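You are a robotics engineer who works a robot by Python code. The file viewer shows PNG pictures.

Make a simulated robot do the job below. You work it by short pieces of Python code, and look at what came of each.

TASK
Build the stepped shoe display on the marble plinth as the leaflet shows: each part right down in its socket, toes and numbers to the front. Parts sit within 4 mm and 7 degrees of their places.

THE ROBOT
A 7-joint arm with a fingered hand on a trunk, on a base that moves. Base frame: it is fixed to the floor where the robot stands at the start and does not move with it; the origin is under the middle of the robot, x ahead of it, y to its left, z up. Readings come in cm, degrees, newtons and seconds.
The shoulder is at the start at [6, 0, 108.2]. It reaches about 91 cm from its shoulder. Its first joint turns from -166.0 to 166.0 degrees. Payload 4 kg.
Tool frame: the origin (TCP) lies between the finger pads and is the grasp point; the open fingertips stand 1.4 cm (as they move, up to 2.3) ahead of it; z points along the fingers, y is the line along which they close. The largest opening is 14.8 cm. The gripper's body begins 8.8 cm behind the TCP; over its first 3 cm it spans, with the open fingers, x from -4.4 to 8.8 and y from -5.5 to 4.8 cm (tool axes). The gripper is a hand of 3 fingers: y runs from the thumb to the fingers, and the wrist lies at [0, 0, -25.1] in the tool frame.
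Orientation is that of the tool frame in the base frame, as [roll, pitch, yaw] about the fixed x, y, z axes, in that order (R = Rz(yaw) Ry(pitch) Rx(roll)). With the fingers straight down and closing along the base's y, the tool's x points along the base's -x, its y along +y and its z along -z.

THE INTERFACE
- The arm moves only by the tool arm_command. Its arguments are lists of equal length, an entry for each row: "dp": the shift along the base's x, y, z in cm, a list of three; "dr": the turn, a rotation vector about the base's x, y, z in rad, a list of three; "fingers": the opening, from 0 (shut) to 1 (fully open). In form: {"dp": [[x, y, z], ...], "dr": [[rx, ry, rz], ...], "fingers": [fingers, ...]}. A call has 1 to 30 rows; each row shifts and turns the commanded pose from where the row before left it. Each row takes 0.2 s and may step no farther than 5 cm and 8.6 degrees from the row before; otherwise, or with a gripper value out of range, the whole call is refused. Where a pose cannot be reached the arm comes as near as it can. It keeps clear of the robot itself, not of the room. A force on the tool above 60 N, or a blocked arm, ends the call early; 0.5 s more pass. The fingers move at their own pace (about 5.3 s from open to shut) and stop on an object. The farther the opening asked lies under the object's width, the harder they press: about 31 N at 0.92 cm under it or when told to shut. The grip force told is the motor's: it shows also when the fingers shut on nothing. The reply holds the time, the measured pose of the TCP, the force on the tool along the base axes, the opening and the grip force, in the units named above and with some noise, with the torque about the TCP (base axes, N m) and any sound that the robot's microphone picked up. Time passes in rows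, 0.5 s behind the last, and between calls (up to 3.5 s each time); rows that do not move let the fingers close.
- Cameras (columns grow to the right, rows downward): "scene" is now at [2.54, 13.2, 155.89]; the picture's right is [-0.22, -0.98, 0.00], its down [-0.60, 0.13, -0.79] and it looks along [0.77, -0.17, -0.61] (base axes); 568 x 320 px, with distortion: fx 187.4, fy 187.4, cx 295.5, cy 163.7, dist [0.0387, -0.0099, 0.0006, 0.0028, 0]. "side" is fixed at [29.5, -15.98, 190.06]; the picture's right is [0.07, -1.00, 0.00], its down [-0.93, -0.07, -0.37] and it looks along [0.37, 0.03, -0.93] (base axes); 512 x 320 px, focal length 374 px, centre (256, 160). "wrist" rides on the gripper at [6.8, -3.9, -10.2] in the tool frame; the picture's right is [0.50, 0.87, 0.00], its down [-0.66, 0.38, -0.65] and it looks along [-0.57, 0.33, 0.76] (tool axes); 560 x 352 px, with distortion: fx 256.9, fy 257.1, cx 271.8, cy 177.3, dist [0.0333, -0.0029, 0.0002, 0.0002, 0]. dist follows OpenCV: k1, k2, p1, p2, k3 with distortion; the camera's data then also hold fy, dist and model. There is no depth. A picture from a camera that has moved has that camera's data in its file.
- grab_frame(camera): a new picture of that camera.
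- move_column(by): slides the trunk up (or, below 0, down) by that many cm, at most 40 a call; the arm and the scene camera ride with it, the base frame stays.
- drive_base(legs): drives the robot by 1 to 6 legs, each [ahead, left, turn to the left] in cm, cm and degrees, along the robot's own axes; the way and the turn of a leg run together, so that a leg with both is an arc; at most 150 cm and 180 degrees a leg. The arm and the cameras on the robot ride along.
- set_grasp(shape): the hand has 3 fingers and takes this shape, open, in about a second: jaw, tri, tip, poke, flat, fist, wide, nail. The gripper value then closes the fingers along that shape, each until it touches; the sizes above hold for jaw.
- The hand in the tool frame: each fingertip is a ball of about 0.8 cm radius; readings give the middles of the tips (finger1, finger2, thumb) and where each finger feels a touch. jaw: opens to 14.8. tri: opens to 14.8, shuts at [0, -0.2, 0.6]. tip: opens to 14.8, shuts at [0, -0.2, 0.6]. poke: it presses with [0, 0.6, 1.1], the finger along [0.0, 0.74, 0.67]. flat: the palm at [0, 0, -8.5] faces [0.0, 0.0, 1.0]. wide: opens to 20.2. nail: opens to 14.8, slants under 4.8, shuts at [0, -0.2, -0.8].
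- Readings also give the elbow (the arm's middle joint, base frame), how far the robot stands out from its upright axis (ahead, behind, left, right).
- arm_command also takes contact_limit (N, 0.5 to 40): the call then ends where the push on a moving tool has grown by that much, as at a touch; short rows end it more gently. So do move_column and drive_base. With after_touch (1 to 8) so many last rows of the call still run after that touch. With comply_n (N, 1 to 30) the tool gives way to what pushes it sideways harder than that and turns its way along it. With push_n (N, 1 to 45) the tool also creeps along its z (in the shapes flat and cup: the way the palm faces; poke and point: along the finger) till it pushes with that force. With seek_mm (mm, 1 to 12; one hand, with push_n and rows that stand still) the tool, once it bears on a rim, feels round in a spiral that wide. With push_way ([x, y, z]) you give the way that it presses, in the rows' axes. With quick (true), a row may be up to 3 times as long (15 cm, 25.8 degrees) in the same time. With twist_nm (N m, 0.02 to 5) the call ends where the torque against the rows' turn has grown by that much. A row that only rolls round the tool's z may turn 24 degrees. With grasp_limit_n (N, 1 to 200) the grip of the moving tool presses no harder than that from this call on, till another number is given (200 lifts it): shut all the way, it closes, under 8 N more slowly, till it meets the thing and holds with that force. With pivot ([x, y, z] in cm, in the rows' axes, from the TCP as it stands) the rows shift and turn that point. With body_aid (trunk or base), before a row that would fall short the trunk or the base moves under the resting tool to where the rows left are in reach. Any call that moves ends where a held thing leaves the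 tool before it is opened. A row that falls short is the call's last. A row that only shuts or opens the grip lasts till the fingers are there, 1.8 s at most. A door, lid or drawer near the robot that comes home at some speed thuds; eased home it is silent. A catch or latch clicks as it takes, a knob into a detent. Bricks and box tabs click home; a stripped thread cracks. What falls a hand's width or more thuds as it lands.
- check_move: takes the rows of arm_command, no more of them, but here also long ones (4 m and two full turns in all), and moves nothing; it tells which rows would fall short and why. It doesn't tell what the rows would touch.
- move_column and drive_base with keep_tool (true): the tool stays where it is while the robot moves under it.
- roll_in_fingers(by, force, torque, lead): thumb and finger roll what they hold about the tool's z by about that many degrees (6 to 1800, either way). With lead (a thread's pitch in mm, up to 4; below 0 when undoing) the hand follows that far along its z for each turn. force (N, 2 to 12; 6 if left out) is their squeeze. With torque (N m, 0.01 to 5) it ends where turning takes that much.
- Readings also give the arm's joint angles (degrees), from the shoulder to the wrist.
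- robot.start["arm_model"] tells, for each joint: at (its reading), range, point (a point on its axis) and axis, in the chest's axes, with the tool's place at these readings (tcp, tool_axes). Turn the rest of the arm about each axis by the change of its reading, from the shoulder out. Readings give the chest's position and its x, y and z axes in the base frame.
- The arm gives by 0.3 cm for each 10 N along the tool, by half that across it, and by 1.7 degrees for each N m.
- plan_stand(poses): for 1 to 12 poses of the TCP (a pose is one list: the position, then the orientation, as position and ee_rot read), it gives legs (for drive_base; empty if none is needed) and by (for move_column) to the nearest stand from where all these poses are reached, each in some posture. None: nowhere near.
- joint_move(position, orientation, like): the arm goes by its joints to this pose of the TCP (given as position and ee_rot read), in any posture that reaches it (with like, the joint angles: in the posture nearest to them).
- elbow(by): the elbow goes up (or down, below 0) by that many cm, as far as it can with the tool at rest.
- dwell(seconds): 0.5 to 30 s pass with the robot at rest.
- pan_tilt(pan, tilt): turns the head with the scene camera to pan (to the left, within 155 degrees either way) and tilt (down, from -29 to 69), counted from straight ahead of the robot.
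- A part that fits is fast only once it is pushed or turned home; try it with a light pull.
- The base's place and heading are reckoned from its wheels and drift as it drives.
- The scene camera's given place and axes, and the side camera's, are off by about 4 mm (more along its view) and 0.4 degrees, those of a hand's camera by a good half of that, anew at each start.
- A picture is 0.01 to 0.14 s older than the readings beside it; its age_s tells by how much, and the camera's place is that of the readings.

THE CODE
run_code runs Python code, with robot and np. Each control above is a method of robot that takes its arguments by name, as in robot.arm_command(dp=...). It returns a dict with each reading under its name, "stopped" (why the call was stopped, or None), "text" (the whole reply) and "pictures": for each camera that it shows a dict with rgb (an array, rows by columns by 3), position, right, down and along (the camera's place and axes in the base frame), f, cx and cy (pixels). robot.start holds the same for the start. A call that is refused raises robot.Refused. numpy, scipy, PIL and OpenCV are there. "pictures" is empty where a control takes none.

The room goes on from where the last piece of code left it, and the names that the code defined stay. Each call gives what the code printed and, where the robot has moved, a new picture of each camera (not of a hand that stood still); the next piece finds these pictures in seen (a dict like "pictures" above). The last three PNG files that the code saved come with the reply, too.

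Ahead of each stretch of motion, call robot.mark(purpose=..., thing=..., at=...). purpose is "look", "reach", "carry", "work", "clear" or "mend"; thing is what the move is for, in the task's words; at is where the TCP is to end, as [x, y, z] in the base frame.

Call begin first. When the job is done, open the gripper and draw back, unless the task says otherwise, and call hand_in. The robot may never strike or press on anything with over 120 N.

Request:
begin()

```text
The code runs in /workdir/runs/start0.
t: 0.0
position: [29.83, -12.4, 103.69]
ee_rot: [180.0, 0.0, 180.0]
force: [-0.4, 0.0, -0.2]
torque: [0.01, -0.01, 0.01]
finger_gap: 14.79
grasp_force: 0.1
shape: jaw
fingertips: [[7.1, 4.02, 0.62], [-7.04, 4.17, 0.66], [-0.05, -8.14, 0.63]]
joint angles: [7.6, -11.6, -17.6, 131.2, -4.0, 59.9, -112.8]
elbow: [2.61, -0.58, 141.83]
trunk travel left (down, up): [-51.7, 7.3]
robot x, y, heading: [0.4, -0.28, -0.0]
stands out: [38.2, 28.5, 32.2, 26.1]
chest position: [0.05, -0.05, 108.18]
chest axes: [[1.0, 0.0, 0.0], [0.0, 1.0, 0.0], [0.0, 0.0, 1.0]]
head pan, tilt: [-12.5, 37.7]
at 0 s; pictures: scene, wrist, side
```

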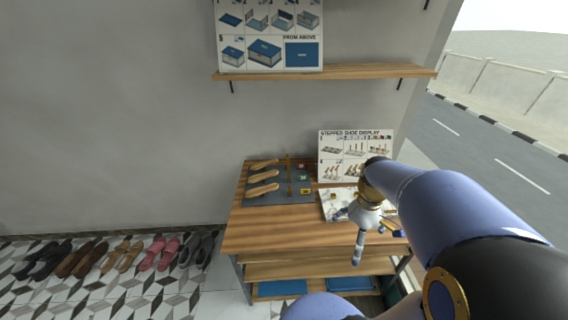

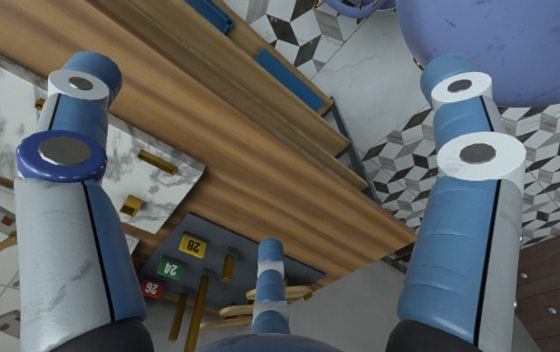

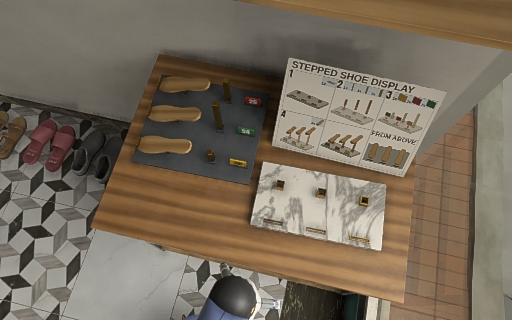

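```python
import cv2, json
from PIL import Image
print(robot.start.keys())
for k,v in robot.start.items():
    if k not in('pictures','text'): print(k, v)
P=robot.start['pictures']
for c in P: print(c,{k:v for k,v in P[c].items() if k!='rgb'})
def crop(p,box,s,name):
    im=Image.fromarray(p['rgb'] if isinstance(p,dict) else p).crop(box)
    im=im.resize((int(im.width*s),int(im.height*s)),Image.LANCZOS); im.save(name)
crop(P['side'],(265,50,455,185),7,'a.png')
crop(P['side'],(120,60,290,195),7,'b.png')
crop(P['scene'],(220,120,420,250),6,'c.png')
```

```text
dict_keys(['stopped', 'text', 't', 'position', 'ee_rot', 'force', 'torque', 'finger_gap', 'grasp_force', 'shape', 'fingertips', 'joint angles', 'elbow', 'trunk travel left (down, up)', 'robot x, y, heading', 'stands out', 'chest position', 'chest axes', 'head pan, tilt', 'pictures', 'arm_model'])
stopped None
t 0.0
position [29.83, -12.4, 103.69]
ee_rot [180.0, 0.0, 180.0]
force [-0.4, 0.0, -0.2]
torque [0.01, -0.01, 0.01]
finger_gap 14.79
grasp_force 0.1
shape jaw
fingertips [[7.1, 4.02, 0.62], [-7.04, 4.17, 0.66], [-0.05, -8.14, 0.63]]
joint angles [7.6, -11.6, -17.6, 131.2, -4.0, 59.9, -112.8]
elbow [2.61, -0.58, 141.83]
trunk travel left (down, up) [-51.7, 7.3]
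robot x, y, heading [0.4, -0.28, -0.0]
stands out [38.2, 28.5, 32.2, 26.1]
chest position [0.05, -0.05, 108.18]
chest axes [[1.0, 0.0, 0.0], [0.0, 1.0, 0.0], [0.0, 0.0, 1.0]]
head pan, tilt [-12.5, 37.7]
arm_model {'at': [7.63, -11.59, -17.56, 131.19, -4.02, 59.93, -112.83], 'range': [[-164.0, 164.0], [-84.0, 118.0], [-147.0, 147.0], [2.0, 147.0], [-164.0, 164.0], [-115.0, 115.0], [-172.0, 172.0]], 'point': [[6.0, 0.0, -16.17], [6.0, 0.0, 0.02], [3.99, 0.26, 9.91], [2.53, -0.65, 33.69], [12.37, -5.07, 31.66], [29.91, -12.46, 20.64], [29.91, -12.46, 13.64]], 'axis': [[0.0, 0.0, -1.0], [0.1329, 0.9911, 0.0], [-0.1991, 0.0266, 0.9796], [0.4196, 0.9057, 0.0606], [0.7975, -0.336, -0.5011], [0.3882, 0.9216, 0.0], [0.0, 0.0, -1.0]], 'slides': [False, False, False, False, False, False, False], 'tcp': [29.91, -12.46, -4.43], 'tool_axes': [[-1.0, 0.0001, 0.0], [0.0001, 1.0, 0.0], [0.0, 0.0, -1.0]]}
scene {'position': array([  2.54,  13.2 , 155.89]), 'right': array([-0.217 , -0.9762,  0.    ]), 'down': array([-0.5966,  0.1326, -0.7915]), 'along': array([ 0.7726, -0.1718, -0.6112]), 'f': 187.4, 'cx': 295.5, 'cy': 163.7, 'fy': 187.4, 'dist': array([ 0.0387, -0.0099,  0.0006,  0.0028,  0.    ]), 'model': 'radial', 'age_s': 0.051}
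wrist {'position': array([ 22.95, -16.33, 113.86]), 'right': array([-0.501 ,  0.8655, -0.0011]), 'down': array([0.6547, 0.3798, 0.6535]), 'along': array([ 0.566 ,  0.3268, -0.7569]), 'f': 256.9, 'cx': 271.8, 'cy': 177.3, 'fy': 257.1, 'dist': array([ 0.0333, -0.0029,  0.0002,  0.0002,  0.    ]), 'model': 'radial', 'age_s': 0.033}
side {'position': array([ 29.5 , -15.98, 190.06]), 'right': array([ 0.0738, -0.9973,  0.    ]), 'down': array([-0.9279, -0.0687, -0.3665]), 'along': array([ 0.3655,  0.027 , -0.9304]), 'f': 373.9, 'cx': 256.0, 'cy': 160.0, 'age_s': 0.052}
at 0 s; pictures: a.png, b.png, c.png
```

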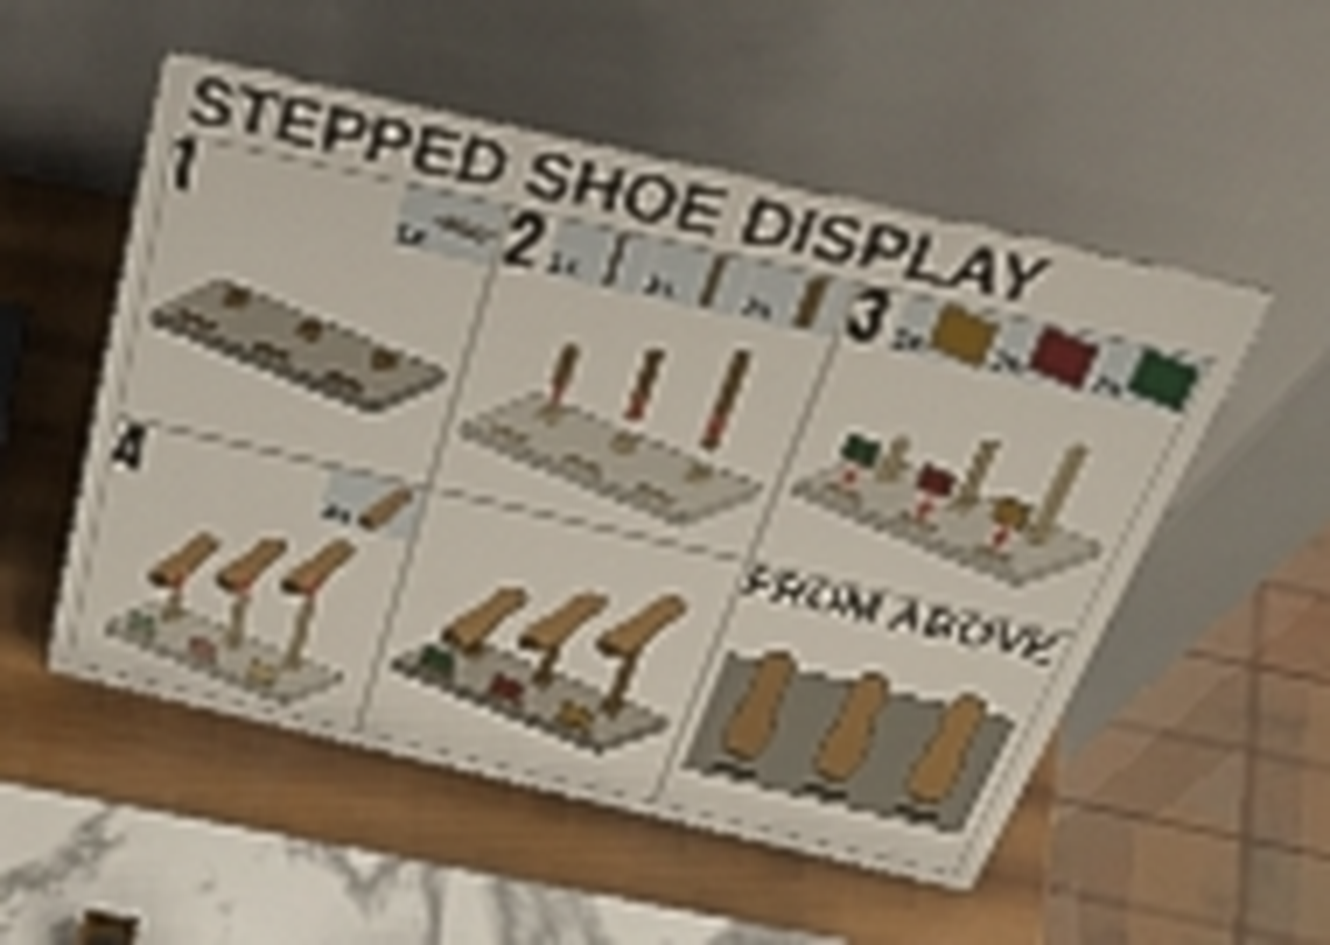

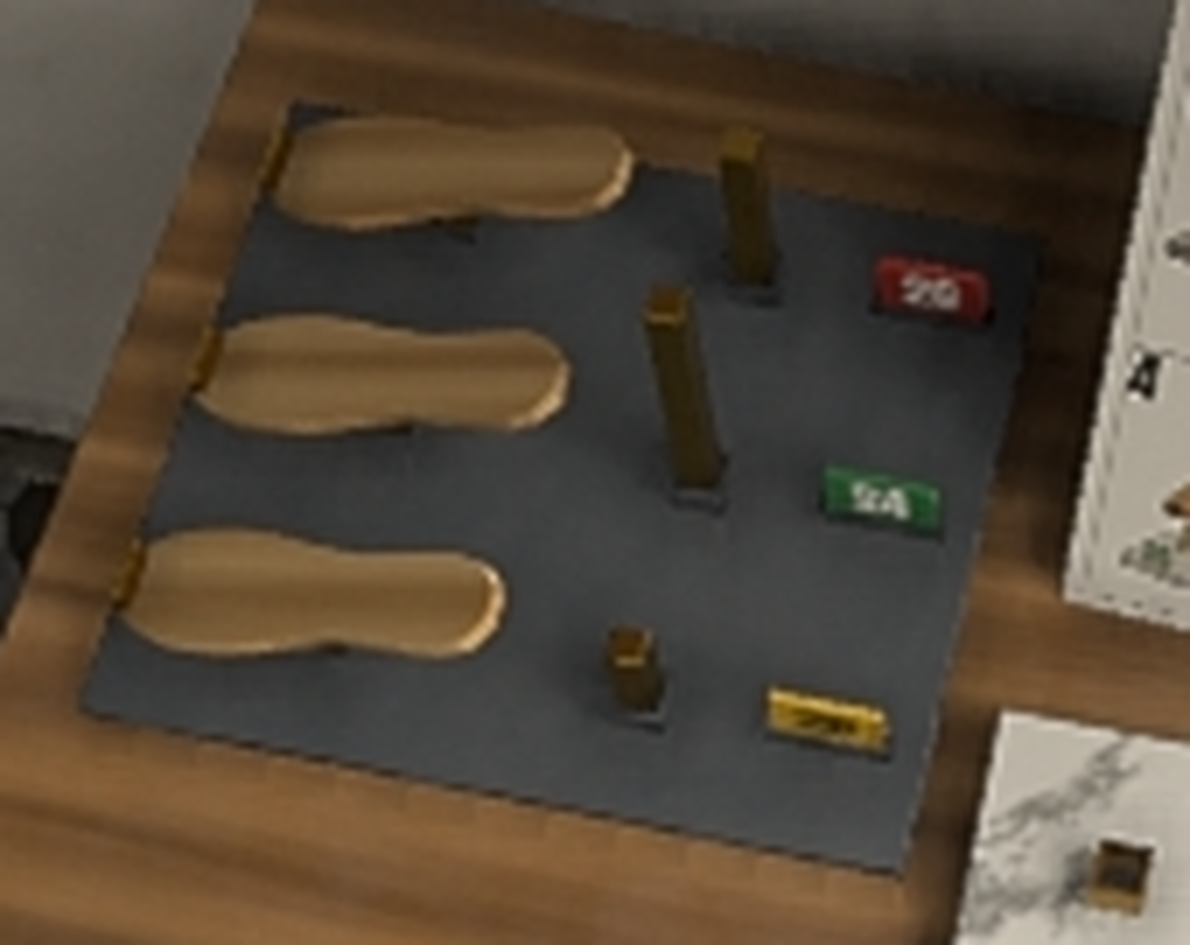

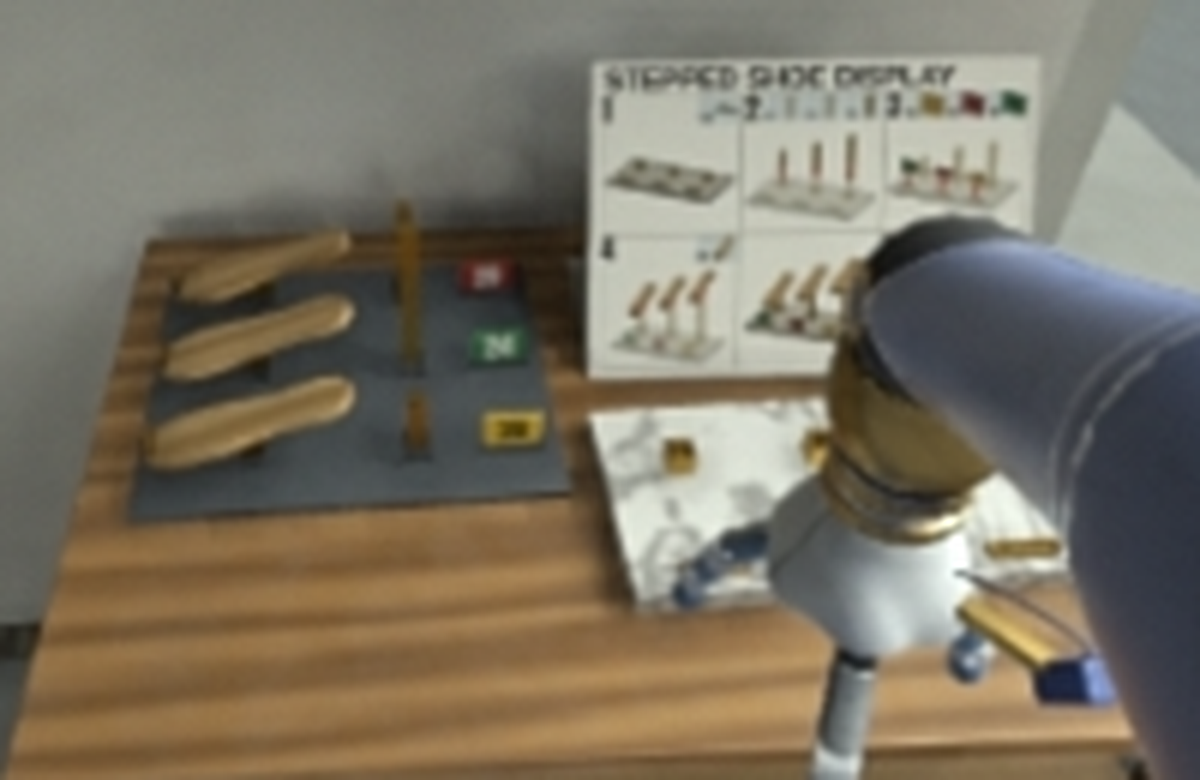

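```python
def grab(cam,n=8):
    fr=[]
    for i in range(n):
        r=robot.grab_frame(camera=cam); p=r['pictures'][cam]; fr.append(p['rgb'].astype(float))
    p=dict(p); p['rgb']=np.clip(np.mean(fr,0)+.5,0,255).astype(np.uint8); p['t']=r.get('t')
    return p
def KD(p):
    K=np.array([[p['f'],0,p['cx']],[0,p.get('fy',p['f']),p['cy']],[0,0,1.]])
    return K,np.array(p.get('dist',np.zeros(5)),float)
def Rc(p): return np.array([p['right'],p['down'],p['along']],float)
def ray(p,uv):
    K,D=KD(p); n=cv2.undistortPoints(np.array([[uv]],float),K,D)[0,0]
    d=Rc(p).T@np.array([n[0],n[1],1]); return np.array(p['position'],float),d/np.linalg.norm(d)
def proj(p,X):
    K,D=KD(p); X=np.atleast_2d(X).astype(float); Xc=(X-np.array(p['position']))@Rc(p).T
    uv,_=cv2.projectPoints(Xc,np.zeros(3),np.zeros(3),K,D); return uv[:,0]
def onz(p,uv,z):
    o,d=ray(p,uv); return o+d*(z-o[2])/d[2]
def tri(*obs):
    A=np.zeros((3,3));b=np.zeros(3);rs=[ray(p,uv) for p,uv in obs]
    for o,d in rs:
        M=np.eye(3)-np.outer(d,d);A+=M;b+=M@o
    X=np.linalg.solve(A,b); return X,[round(float(np.linalg.norm(np.cross(X-o,d))),2) for o,d in rs]
from PIL import ImageDraw
def zoom(p,box,s,name,pts=None,lines=None,gain=1.0,gamma=1.0,step=10):
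    a=p['rgb'] if isinstance(p,dict) else p
    a=(np.clip((a/255.)**gamma*gain,0,1)*255).astype(np.uint8)
    im=Image.fromarray(a).crop(box); im=im.resize((int(im.width*s),int(im.height*s)),Image.BICUBIC)
    d=ImageDraw.Draw(im)
    T=lambda u,v:((u-box[0]+.5)*s,(v-box[1]+.5)*s)
    for u in range((box[0]//step+1)*step,box[2],step):
        x=T(u,0)[0]; d.line([(x,0),(x,8)],fill=(0,255,255)); d.text((x+2,8),str(u),fill=(0,255,255))
    for v in range((box[1]//step+1)*step,box[3],step):
        y=T(0,v)[1]; d.line([(0,y),(8,y)],fill=(0,255,255)); d.text((10,y-5),str(v),fill=(0,255,255))
    if pts is not None:
        for u,v in pts:
            x,y=T(u,v); d.ellipse([x-2,y-2,x+2,y+2],outline=(255,0,255))
    if lines is not None:
        for L in lines: d.line([T(*q) for q in L],fill=(0,255,0),width=1)
    im.save(name)
np.set_printoptions(precision=2,suppress=True)
S0=grab('side');C0=grab('scene');W0=grab('wrist')
print(S0['t'],W0['t'])
zoom(S0,(240,150,400,260),8,'a.png')
zoom(W0,(90,110,340,352),5,'b.png',gamma=.7)
zoom(C0,(235,145,365,230),10,'c.png',gamma=.8)
```

```text
None None
at 0 s; pictures: a.png, b.png, c.png
```

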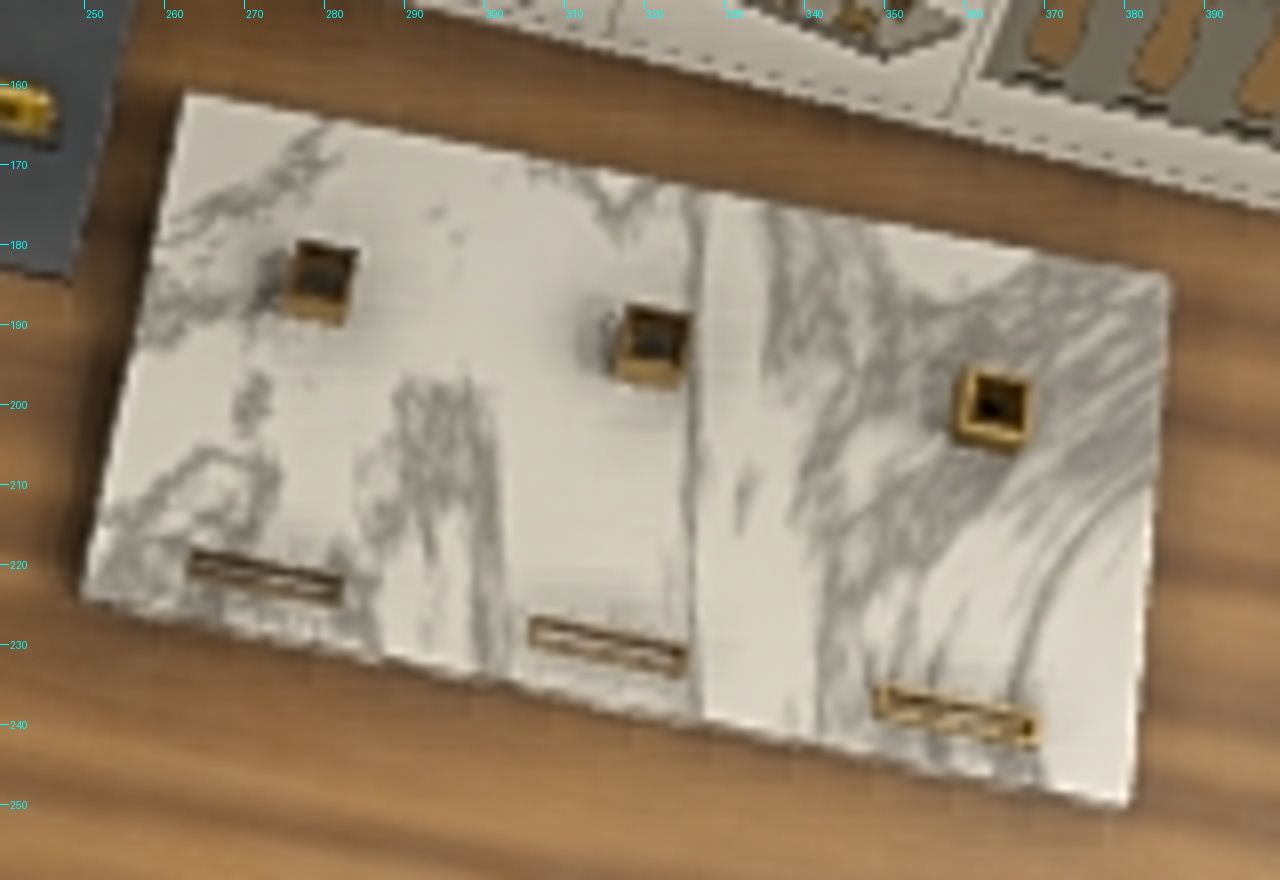

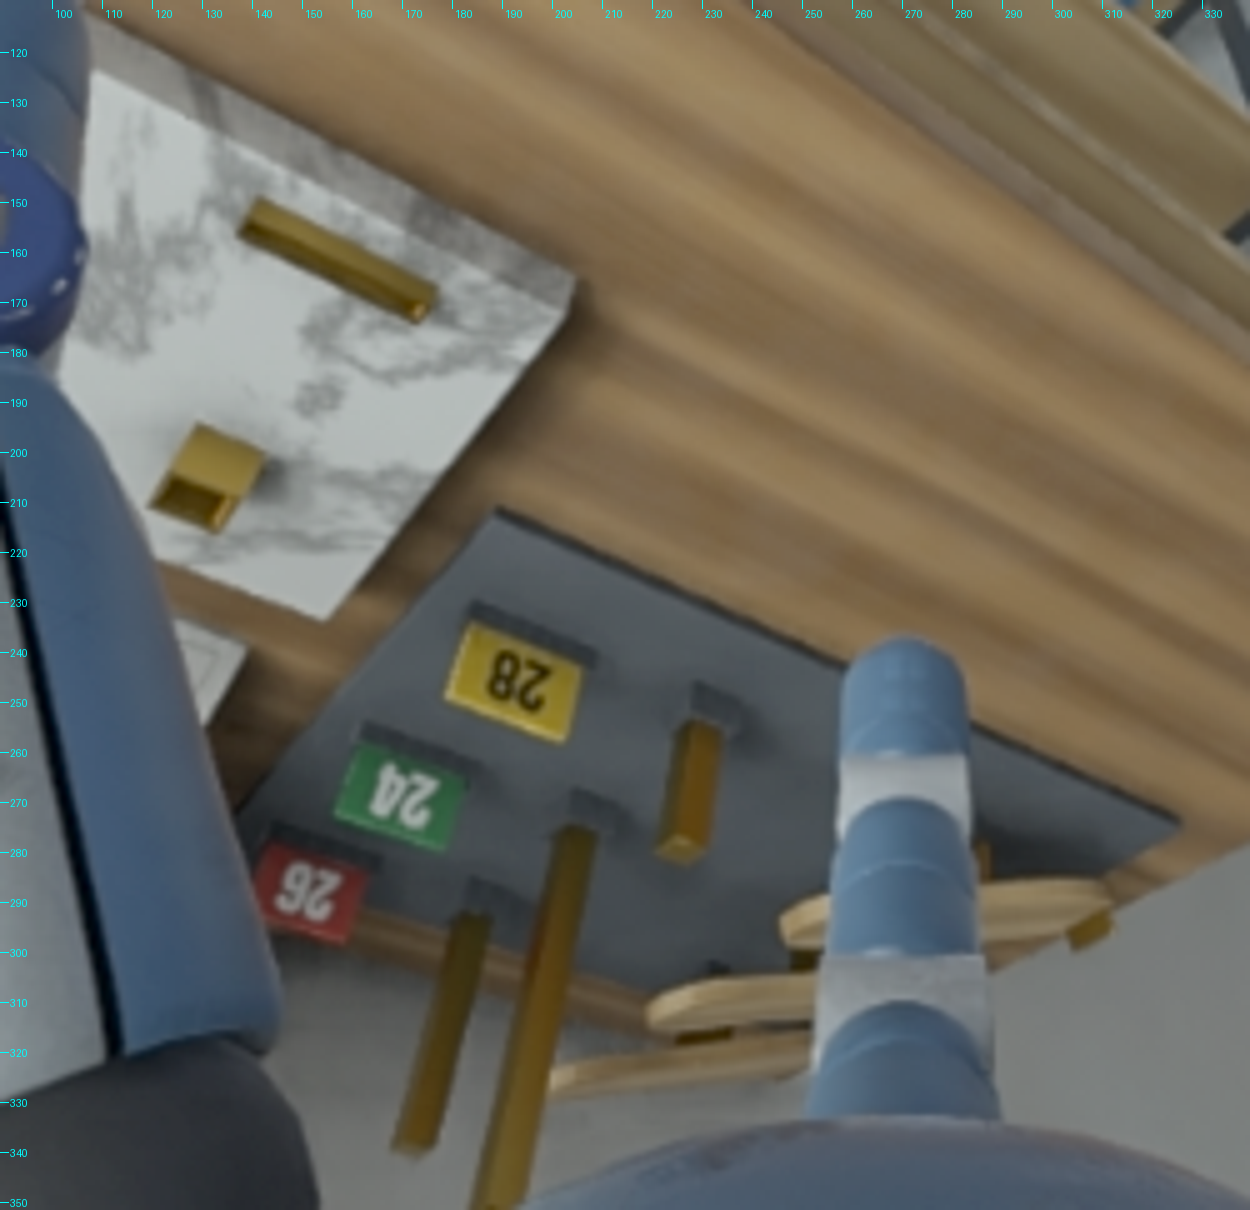

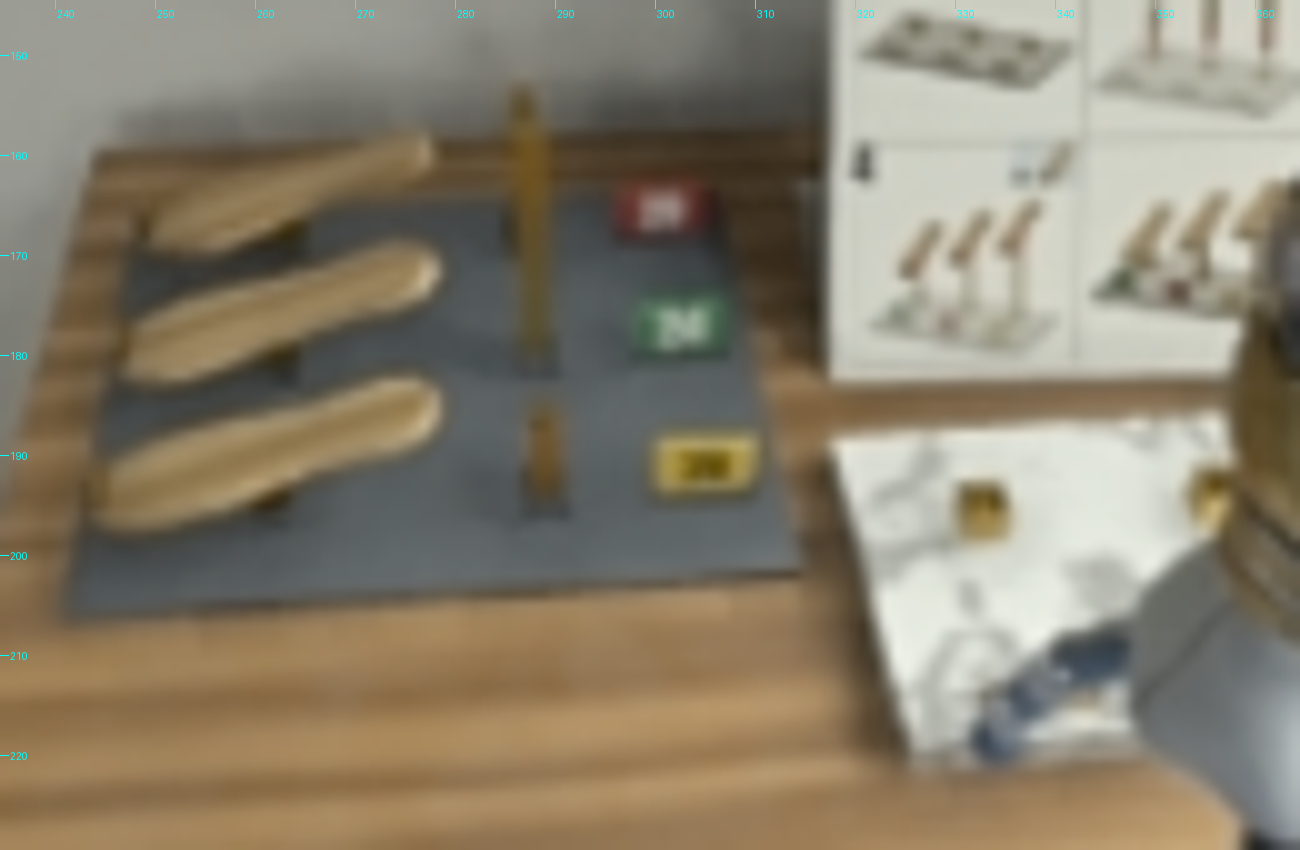

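```python
zoom(S0,(195,70,280,190),10,'a.png',gamma=.7)
zoom(S0,(125,65,220,175),11,'b.png',gamma=.7)
def T3(name,s=None,c=None,w=None):
    o=[(p,uv) for p,uv in ((S0,s),(C0,c),(W0,w)) if uv is not None]
    X,e=tri(*o); print(name,X,e); return X
T3('plinth BL',(262.4,161),(317.5,188.4),(154.6,233.4))
T3('plinth FL',(249.6,223.7),(325.6,220),(202,172.5))
T3('mat FR',(248.3,184.3),(314.6,201.6),(188.6,211.8))
T3('mat FL',(131,160.6),(241,206),(325.3,274.6))
T3('sock1 top',(279.8,183.8),(332.8,194.3),(127.8,210))
T3('short top',(209.6,152),(288.8,185.3),(225.4,279.3))
T3('med top',(225.6,80.5),None,(172,339.5))
T3('tall top',(215,103),(286.8,154.3),None)
T3('yellow TL',(229.3,158.3),(300.2,188.2),(202.4,257.8))
T3('yellow TR',(246,161.3),(310.3,187.9),(178.6,249.2))
```

```text
plinth BL [ 72.14 -15.02  81.39] [0.22, 0.24, 0.41]
plinth FL [ 52.26 -12.48  80.87] [0.1, 0.22, 0.31]
mat FR [ 64.81 -11.08  79.52] [0.16, 0.18, 0.2]
mat FL [69.74 26.64 80.09] [0.15, 0.17, 0.1]
sock1 top [ 64.33 -20.66  83.62] [0.16, 0.28, 0.41]
short top [71.74  1.06 87.23] [0.29, 0.38, 0.24]
med top [93.15 -2.15 92.67] [0.2, 0.2]
tall top [ 81.19  -0.28 100.15] [0.66, 0.66]
yellow TL [71.16 -4.81 84.44] [0.2, 0.27, 0.2]
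yellow TR [ 70.4  -10.03  84.48] [0.12, 0.08, 0.15]
at 0 s; pictures: a.png, b.png
```

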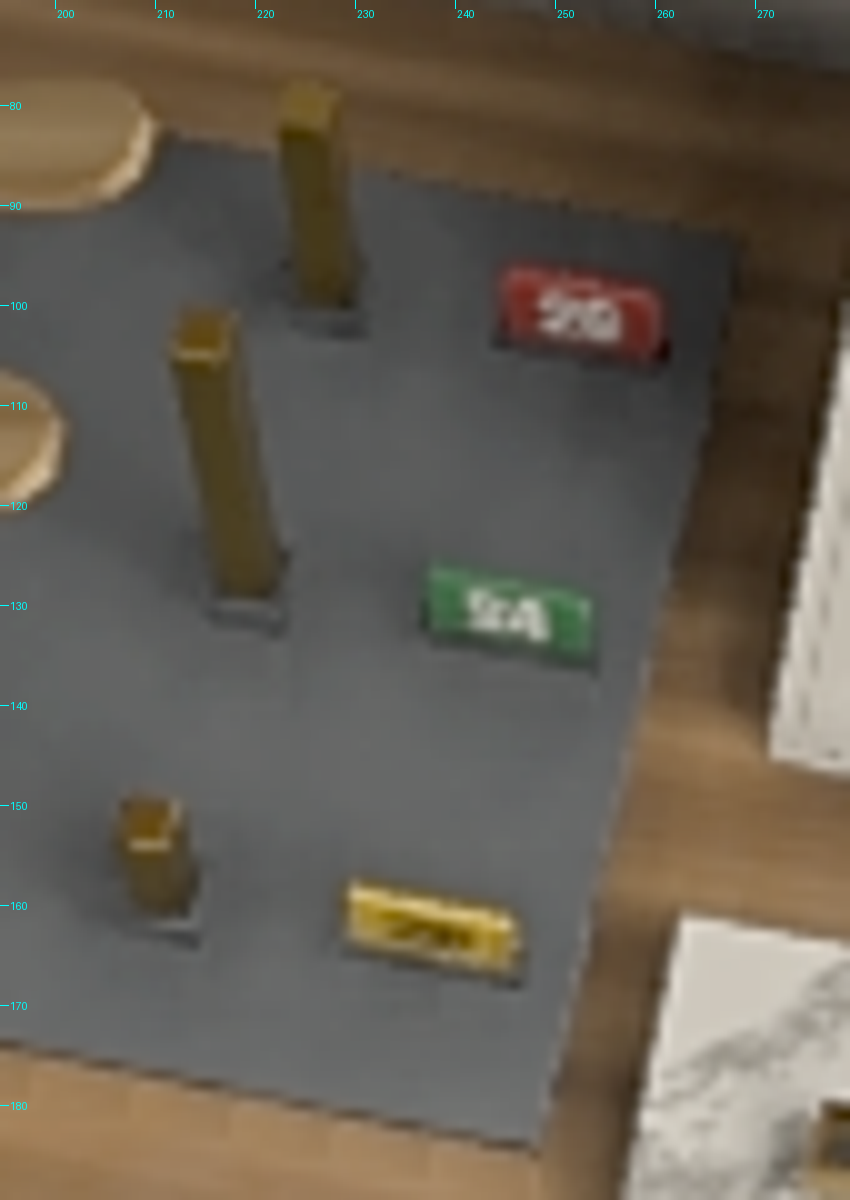

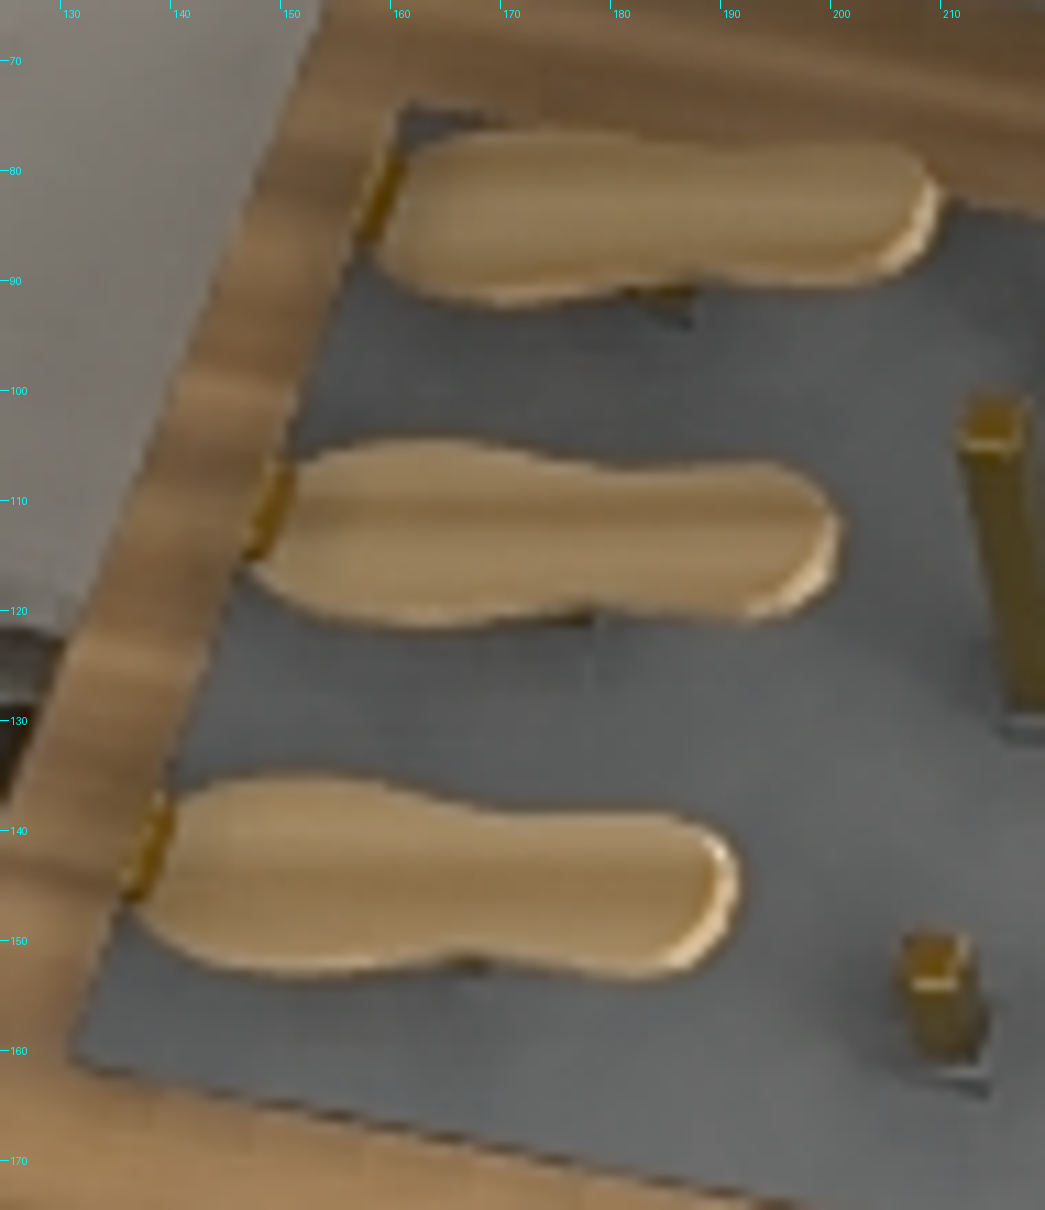

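```python
zoom(C0,(200,190,440,320),6,'a.png',gamma=.7)
zoom(W0,(160,0,560,300),3.5,'b.png',gamma=.7,step=20)
zoom(S0,(70,190,430,320),4,'c.png',gamma=.7,step=20)
T3('table FL',(92,226.5),(220,252),(416,233))
for n,uv,z in [('tFL',(92,226.5),79.2),('tFR',(403.5,302),79.2),('tBL',(159,54),79.2),('s1',(279.8,183.8),83.6),('s2',(321.5,191.8),83.6),('s3',(364,200),83.6),('t1',(272.7,221.3),82),('t2',(315.5,230),82),('t3',(359.1,238.7),82),('pBR',(385.8,183.8),81.1),('pFR',(380.5,250),81.1),('red',(252.5,97.7),84.4),('green',(245.4,128),84.4),('yel',(237.7,159.8),84.4)]:
    print(n,onz(S0,uv,z))
for pose in ([92,-10,83.5,180,0,82.6],[92,-10,83.5,180,0,-97.4],[81,-8.6,83.5,180,0,-97.4]):
    r=robot.plan_stand(poses=[pose]); print(r['text'])
```

```text
table FL [48.3  35.22 78.05] [0.32, 0.41, 0.47]
tFL [48.22 34.38 79.2 ]
tFR [ 33.88 -56.66  79.2 ]
tBL [111.24  24.96  79.2 ]
s1 [ 64.23 -20.54  83.6 ]
s2 [ 62.66 -32.98  83.6 ]
s3 [ 61.07 -45.45  83.6 ]
t1 [ 53.14 -19.12  82.  ]
t2 [ 51.51 -31.62  82.  ]
t3 [ 49.94 -44.13  82.  ]
pBR [ 67.44 -52.95  81.1 ]
pFR [ 47.33 -50.38  81.1 ]
red [ 92.63 -10.17  84.4 ]
green [81.54 -8.79 84.4 ]
yel [70.66 -7.36 84.4 ]
legs: None
by: None
legs: None
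by: None
legs: [[22.5, 7.5, 0.0]]
by: 0.0
at 0 s; pictures: scene, wrist, side, a.png, b.png, c.png
```

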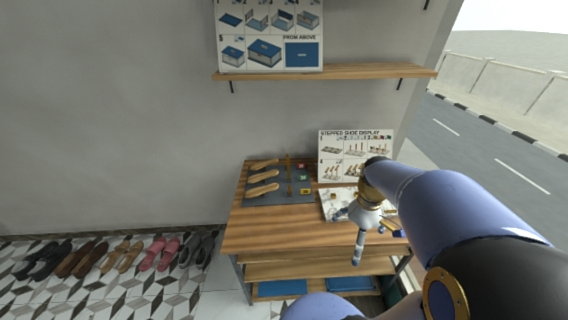

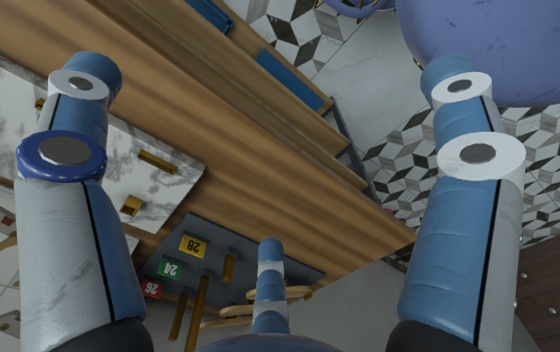

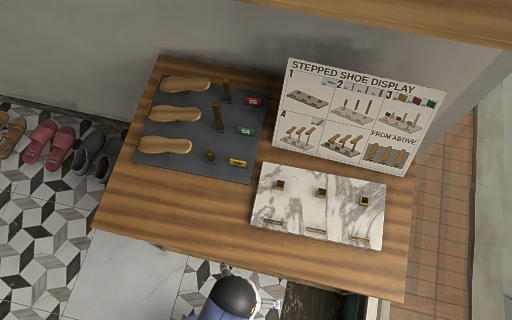

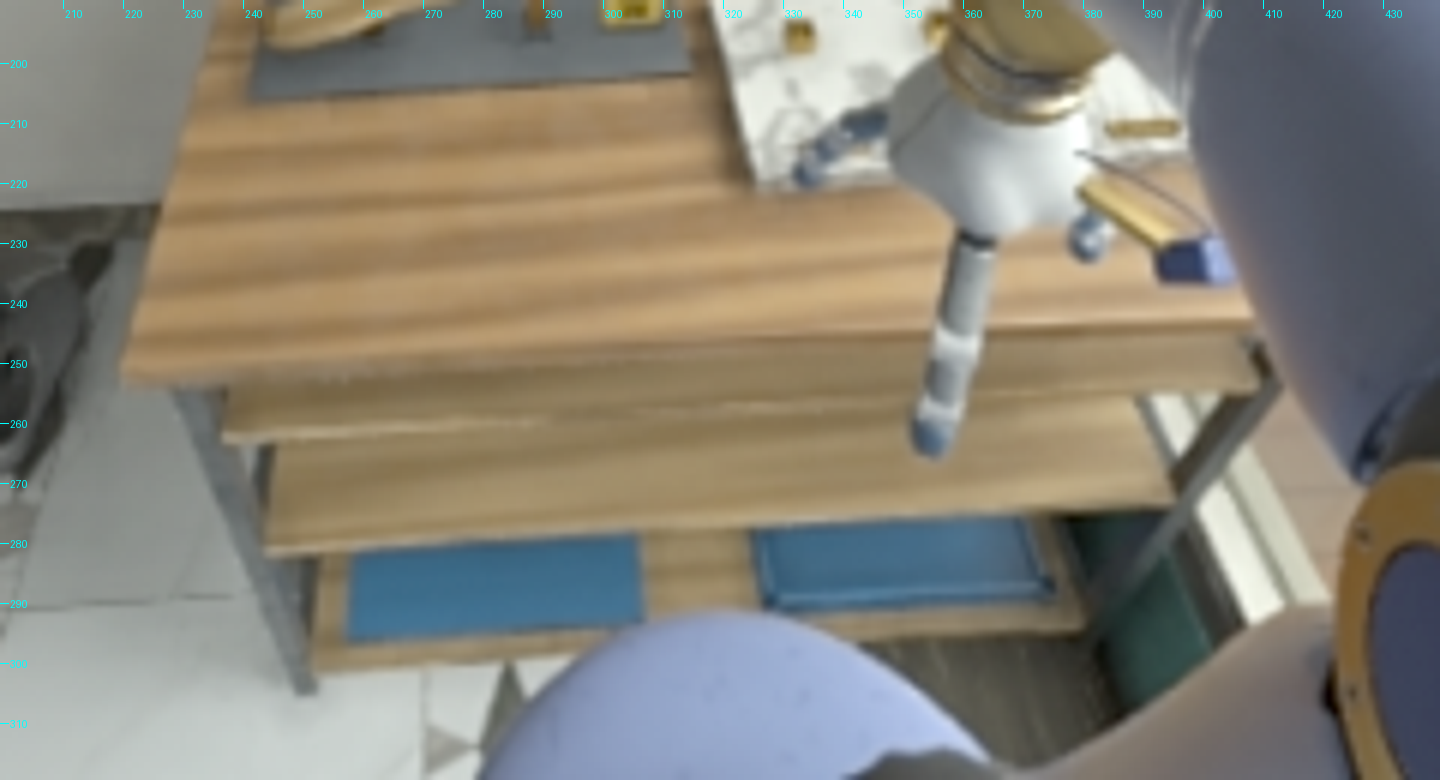

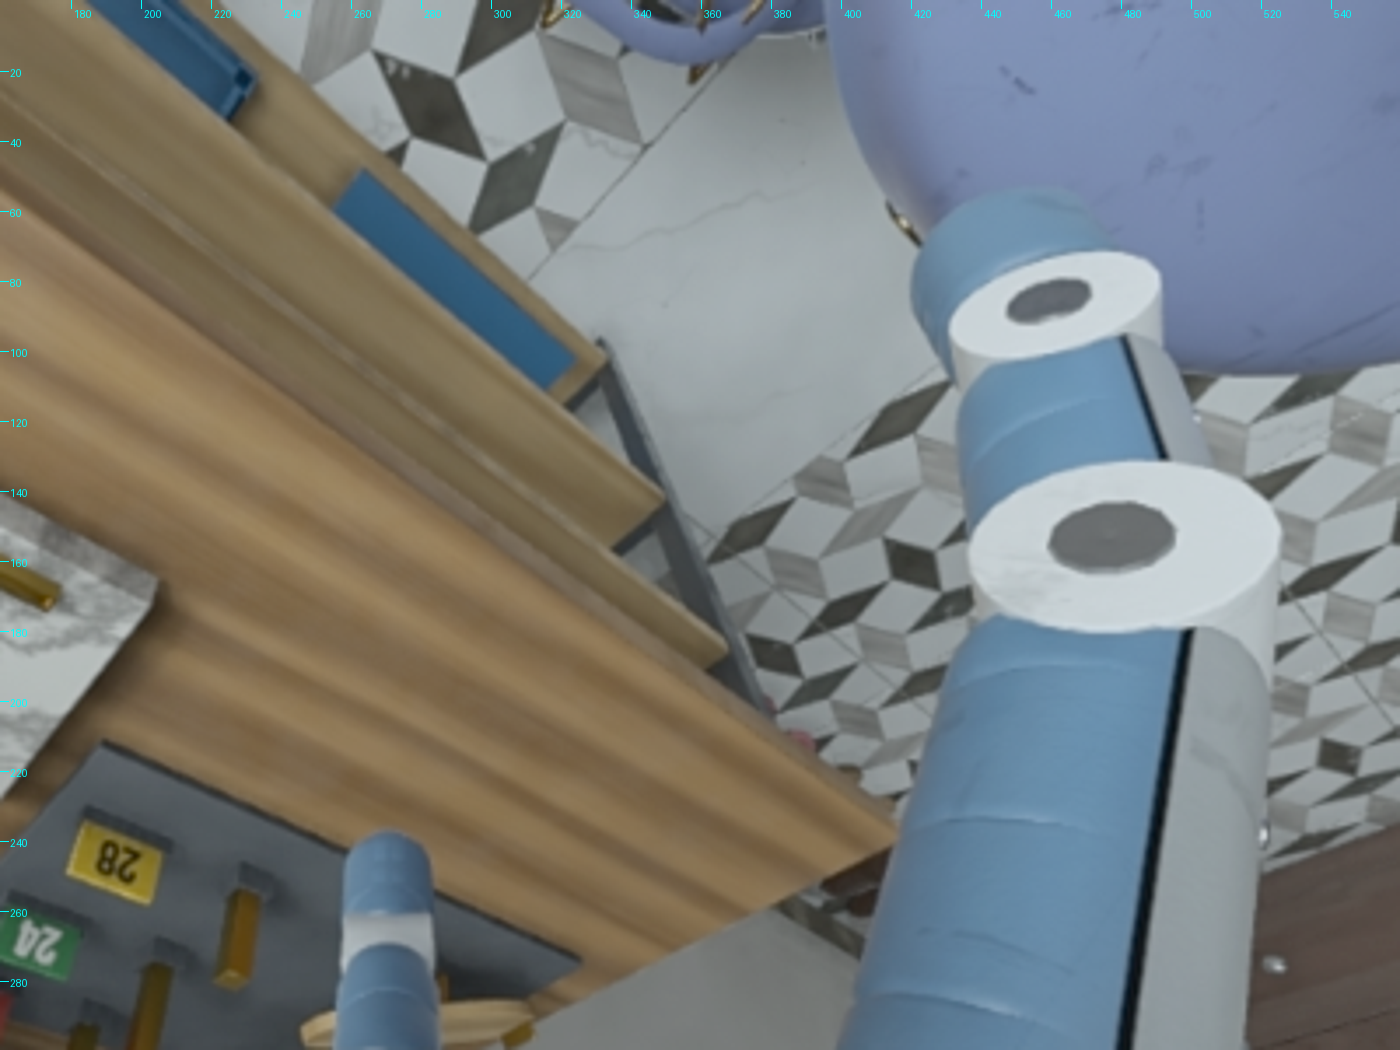

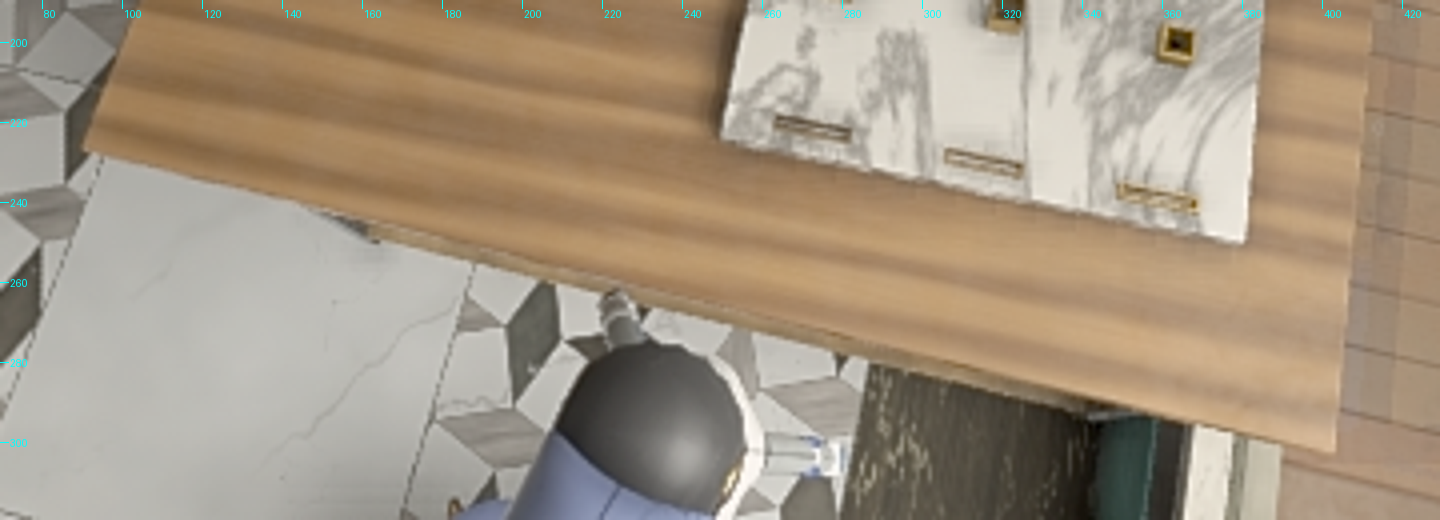

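```python
from scipy.spatial.transform import Rotation as Rot
for z in (0,10,20,30,60): print(z,onz(W0,(357,22),z),onz(W0,(318,7),z),onz(W0,(393,10),z))
print('leg',onz(W0,(331,96),0),onz(C0,(251,305),0),onz(S0,(162,249.5),0))
print('chest',tri((W0,(420,65)),(C0,(323,292))))
def Rtool(az,tilt=0,tdir=0):
    # az: azimuth of tool y (thumb->fingers); tool z leans by tilt toward azimuth tdir
    R=Rot.from_euler('z',az-90,degrees=True).as_matrix()@np.diag([-1.,1,-1])
    ax=np.array([np.sin(np.radians(tdir)),-np.cos(np.radians(tdir)),0])
    return Rot.from_rotvec(ax*np.radians(tilt)).as_matrix()@R
def eul(R): return list(Rot.from_matrix(R).as_euler('xyz',degrees=True))
print(Rtool(0,20,0))
for x in (75,78,81,83,85,87,89,91):
    print(x,robot.plan_stand(poses=[[x,-10,83.5]+eul(Rtool(-7.4))])['text'].replace('\n',' '))
for t in (5,10,15,20,25,30,40):
    print('tilt',t,robot.plan_stand(poses=[[92.6,-10,83.5]+eul(Rtool(-7.4,t,-7.4))])['text'].replace('\n',' '))
for y in (70,80,90,100,120,150):
    print('y',y,robot.plan_stand(poses=[[20,y,83.5]+eul(Rtool(90))])['text'].replace('\n',' '))
for x in (66,68,70,72,75,92):
    print(x,robot.check_move(dp=[[x-29.83,12.4,-20]],dr=[[0,0,-1.57]],fingers=[1])['text'])
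```

```text
0 [24.19 21.76  0.  ] [27.73  6.    0.  ] [14.83 30.66  0.  ]
10 [24.08 18.41 10.  ] [27.31  4.03 10.  ] [15.55 26.53 10.  ]
20 [23.97 15.07 20.  ] [26.89  2.07 20.  ] [16.26 22.41 20.  ]
30 [23.86 11.72 30.  ] [26.47  0.11 30.  ] [16.97 18.28 30.  ]
60 [23.54  1.69 60.  ] [25.21 -5.77 60.  ] [19.11  5.9  60.  ]
leg [51.94 31.65  0.  ] [52.36 33.43  0.  ] [52.8  32.79  0.  ]
chest (array([22.87,  0.01, 87.88]), [0.09, 0.09])
[[-0.    0.94  0.34]
 [ 1.    0.    0.  ]
 [-0.    0.34 -0.94]]
75 legs: [[22.5, 7.5, 0.0]] by: 0.0
78 legs: [[22.5, 7.5, 0.0]] by: 0.0
81 legs: [[22.5, 7.5, 0.0]] by: 0.0
83 legs: [[22.5, 7.5, 0.0]] by: 0.0
85 legs: [[22.5, 7.5, 0.0]] by: 0.0
87 legs: [[22.5, 7.5, 0.0]] by: 0.0
89 legs: [[22.5, 7.5, 0.0]] by: 0.0
91 legs: None by: None
tilt 5 legs: None by: None
tilt 10 legs: [[22.5, 7.5, 0.0]] by: 0.0
tilt 15 legs: [[22.5, 7.5, 0.0]] by: 0.0
tilt 20 legs: [[22.5, 7.5, 0.0]] by: 0.0
tilt 25 legs: [[22.5, 7.5, 0.0]] by: 0.0
tilt 30 legs: [[22.5, 7.5, 0.0]] by: 0.0
tilt 40 legs: [[22.5, 7.5, 0.0]] by: 0.0
y 70 legs: [[0.0, 22.5, 0.0]] by: 0.0
y 80 legs: [[0.0, 30.0, 0.0]] by: 0.0
y 90 legs: [[7.5, 37.5, 0.0]] by: 0.0
y 100 legs: [[0.0, 52.5, 0.0]] by: 0.0
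y 120 legs: [[7.5, 67.5, 0.0]] by: 0.0
y 150 legs: [[7.5, 97.5, 0.0]] by: 0.0
66 every row is in reach
fingertips at the last pose, as now bent (base frame): [[70.2, 7.0, 83.2], [70.2, -7.2, 83.2], [57.9, -0.1, 83.2]]
68 every row is in reach
fingertips at the last pose, as now bent (base frame): [[72.2, 7.0, 83.2], [72.2, -7.2, 83.2], [59.9, -0.1, 83.2]]
70 every row is in reach
fingertips at the last pose, as now bent (base frame): [[74.2, 7.0, 83.2], [74.2, -7.2, 83.2], [61.9, -0.1, 83.2]]
72 every row is in reach
fingertips at the last pose, as now bent (base frame): [[76.2, 7.0, 83.2], [76.2, -7.2, 83.2], [63.9, -0.1, 83.2]]
75 would fall short: row 1 (row 1: the arm is stretched; short by 3.2 cm and 5.0 degrees; no clear posture reaches the last pose from here; it does with the base 10.0 cm ahead and 0.0 to the left; it does with the tool turned by [21.0, -21.0, 0.0] degrees about the base axes; with body_aid the robot looks for a place from which the rows are in reach)
fingertips at the last pose, as now bent (base frame): [[79.2, 7.0, 83.2], [79.2, -7.2, 83.2], [66.9, -0.1, 83.2]]
92 would fall short: row 1 (row 1: the arm is stretched; short by 21.5 cm and 29.0 degrees; no clear posture reaches the last pose from here; it does with the base 30.0 cm ahead and 0.0 to the left; with body_aid the robot looks for a place from which the rows are in reach)
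fingertips at the last pose, as now bent (base frame): [[96.2, 7.0, 83.2], [96.2, -7.2, 83.2], [83.9, -0.1, 83.2]]
at 0 s; pictures: scene, wrist, side
```

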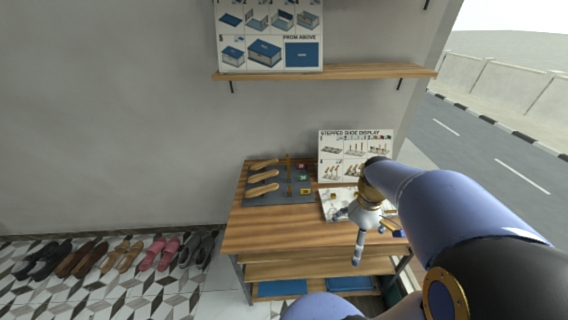

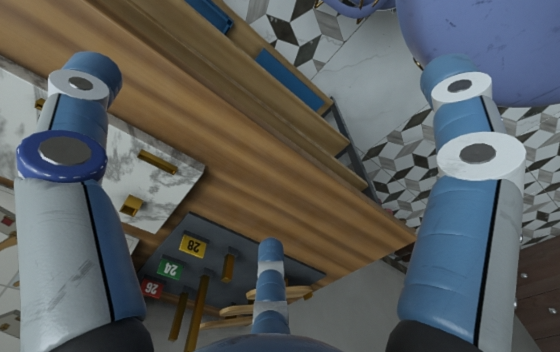

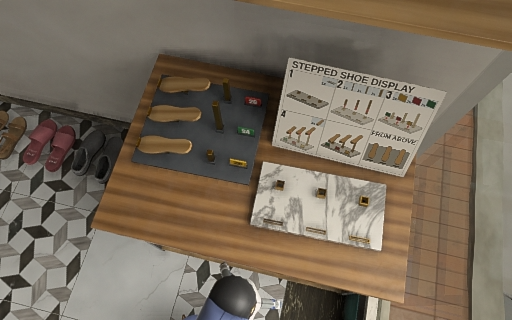

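```python
zoom(W0,(290,0,450,90),8,'a.png',gamma=.7)
zoom(S0,(160,280,300,320),9,'b.png',gamma=.7)
zoom(C0,(260,270,400,320),9,'c.png',gamma=.9)
print(tri((W0,(358,22)),(S0,(183,315))))
for z in (80,90,100,110):
    print(z,[onz(W0,uv,z)[:2] for uv in ((397,5),(406,45),(425,68),(510,106),(555,104))],[onz(C0,uv,z)[:2] for uv in ((280,318),(295,300),(322,291),(345,298),(364,314))])
```

```text
(array([24.07, 13.57, 24.99]), [0.32, 0.32])
80 [array([20.01, -2.33]), array([22.24,  1.69]), array([22.89,  5.86]), array([20.67, 20.09]), array([17.64, 24.92])] [array([21.38, 14.16]), array([24.95,  8.48]), array([25.49, -1.3 ]), array([21.93, -8.26]), array([ 16.71, -12.35])]
90 [array([20.88, -6.47]), array([22.45, -3.63]), array([22.91, -0.69]), array([21.35,  9.34]), array([19.21, 12.74])] [array([18.89, 14.03]), array([22. ,  9.1]), array([22.46,  0.61]), array([19.38, -5.43]), array([14.85, -8.99])]
100 [array([ 21.75, -10.6 ]), array([22.66, -8.95]), array([22.93, -7.25]), array([22.02, -1.42]), array([20.78,  0.55])] [array([16.41, 13.91]), array([19.04,  9.72]), array([19.44,  2.52]), array([16.82, -2.6 ]), array([12.98, -5.62])]
110 [array([ 22.61, -14.73]), array([ 22.87, -14.28]), array([ 22.94, -13.8 ]), array([ 22.69, -12.18]), array([ 22.34, -11.63])] [array([13.93, 13.78]), array([16.09, 10.35]), array([16.42,  4.43]), array([14.27,  0.22]), array([11.11, -2.25])]
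at 0 s; pictures: a.png, b.png, c.png
```

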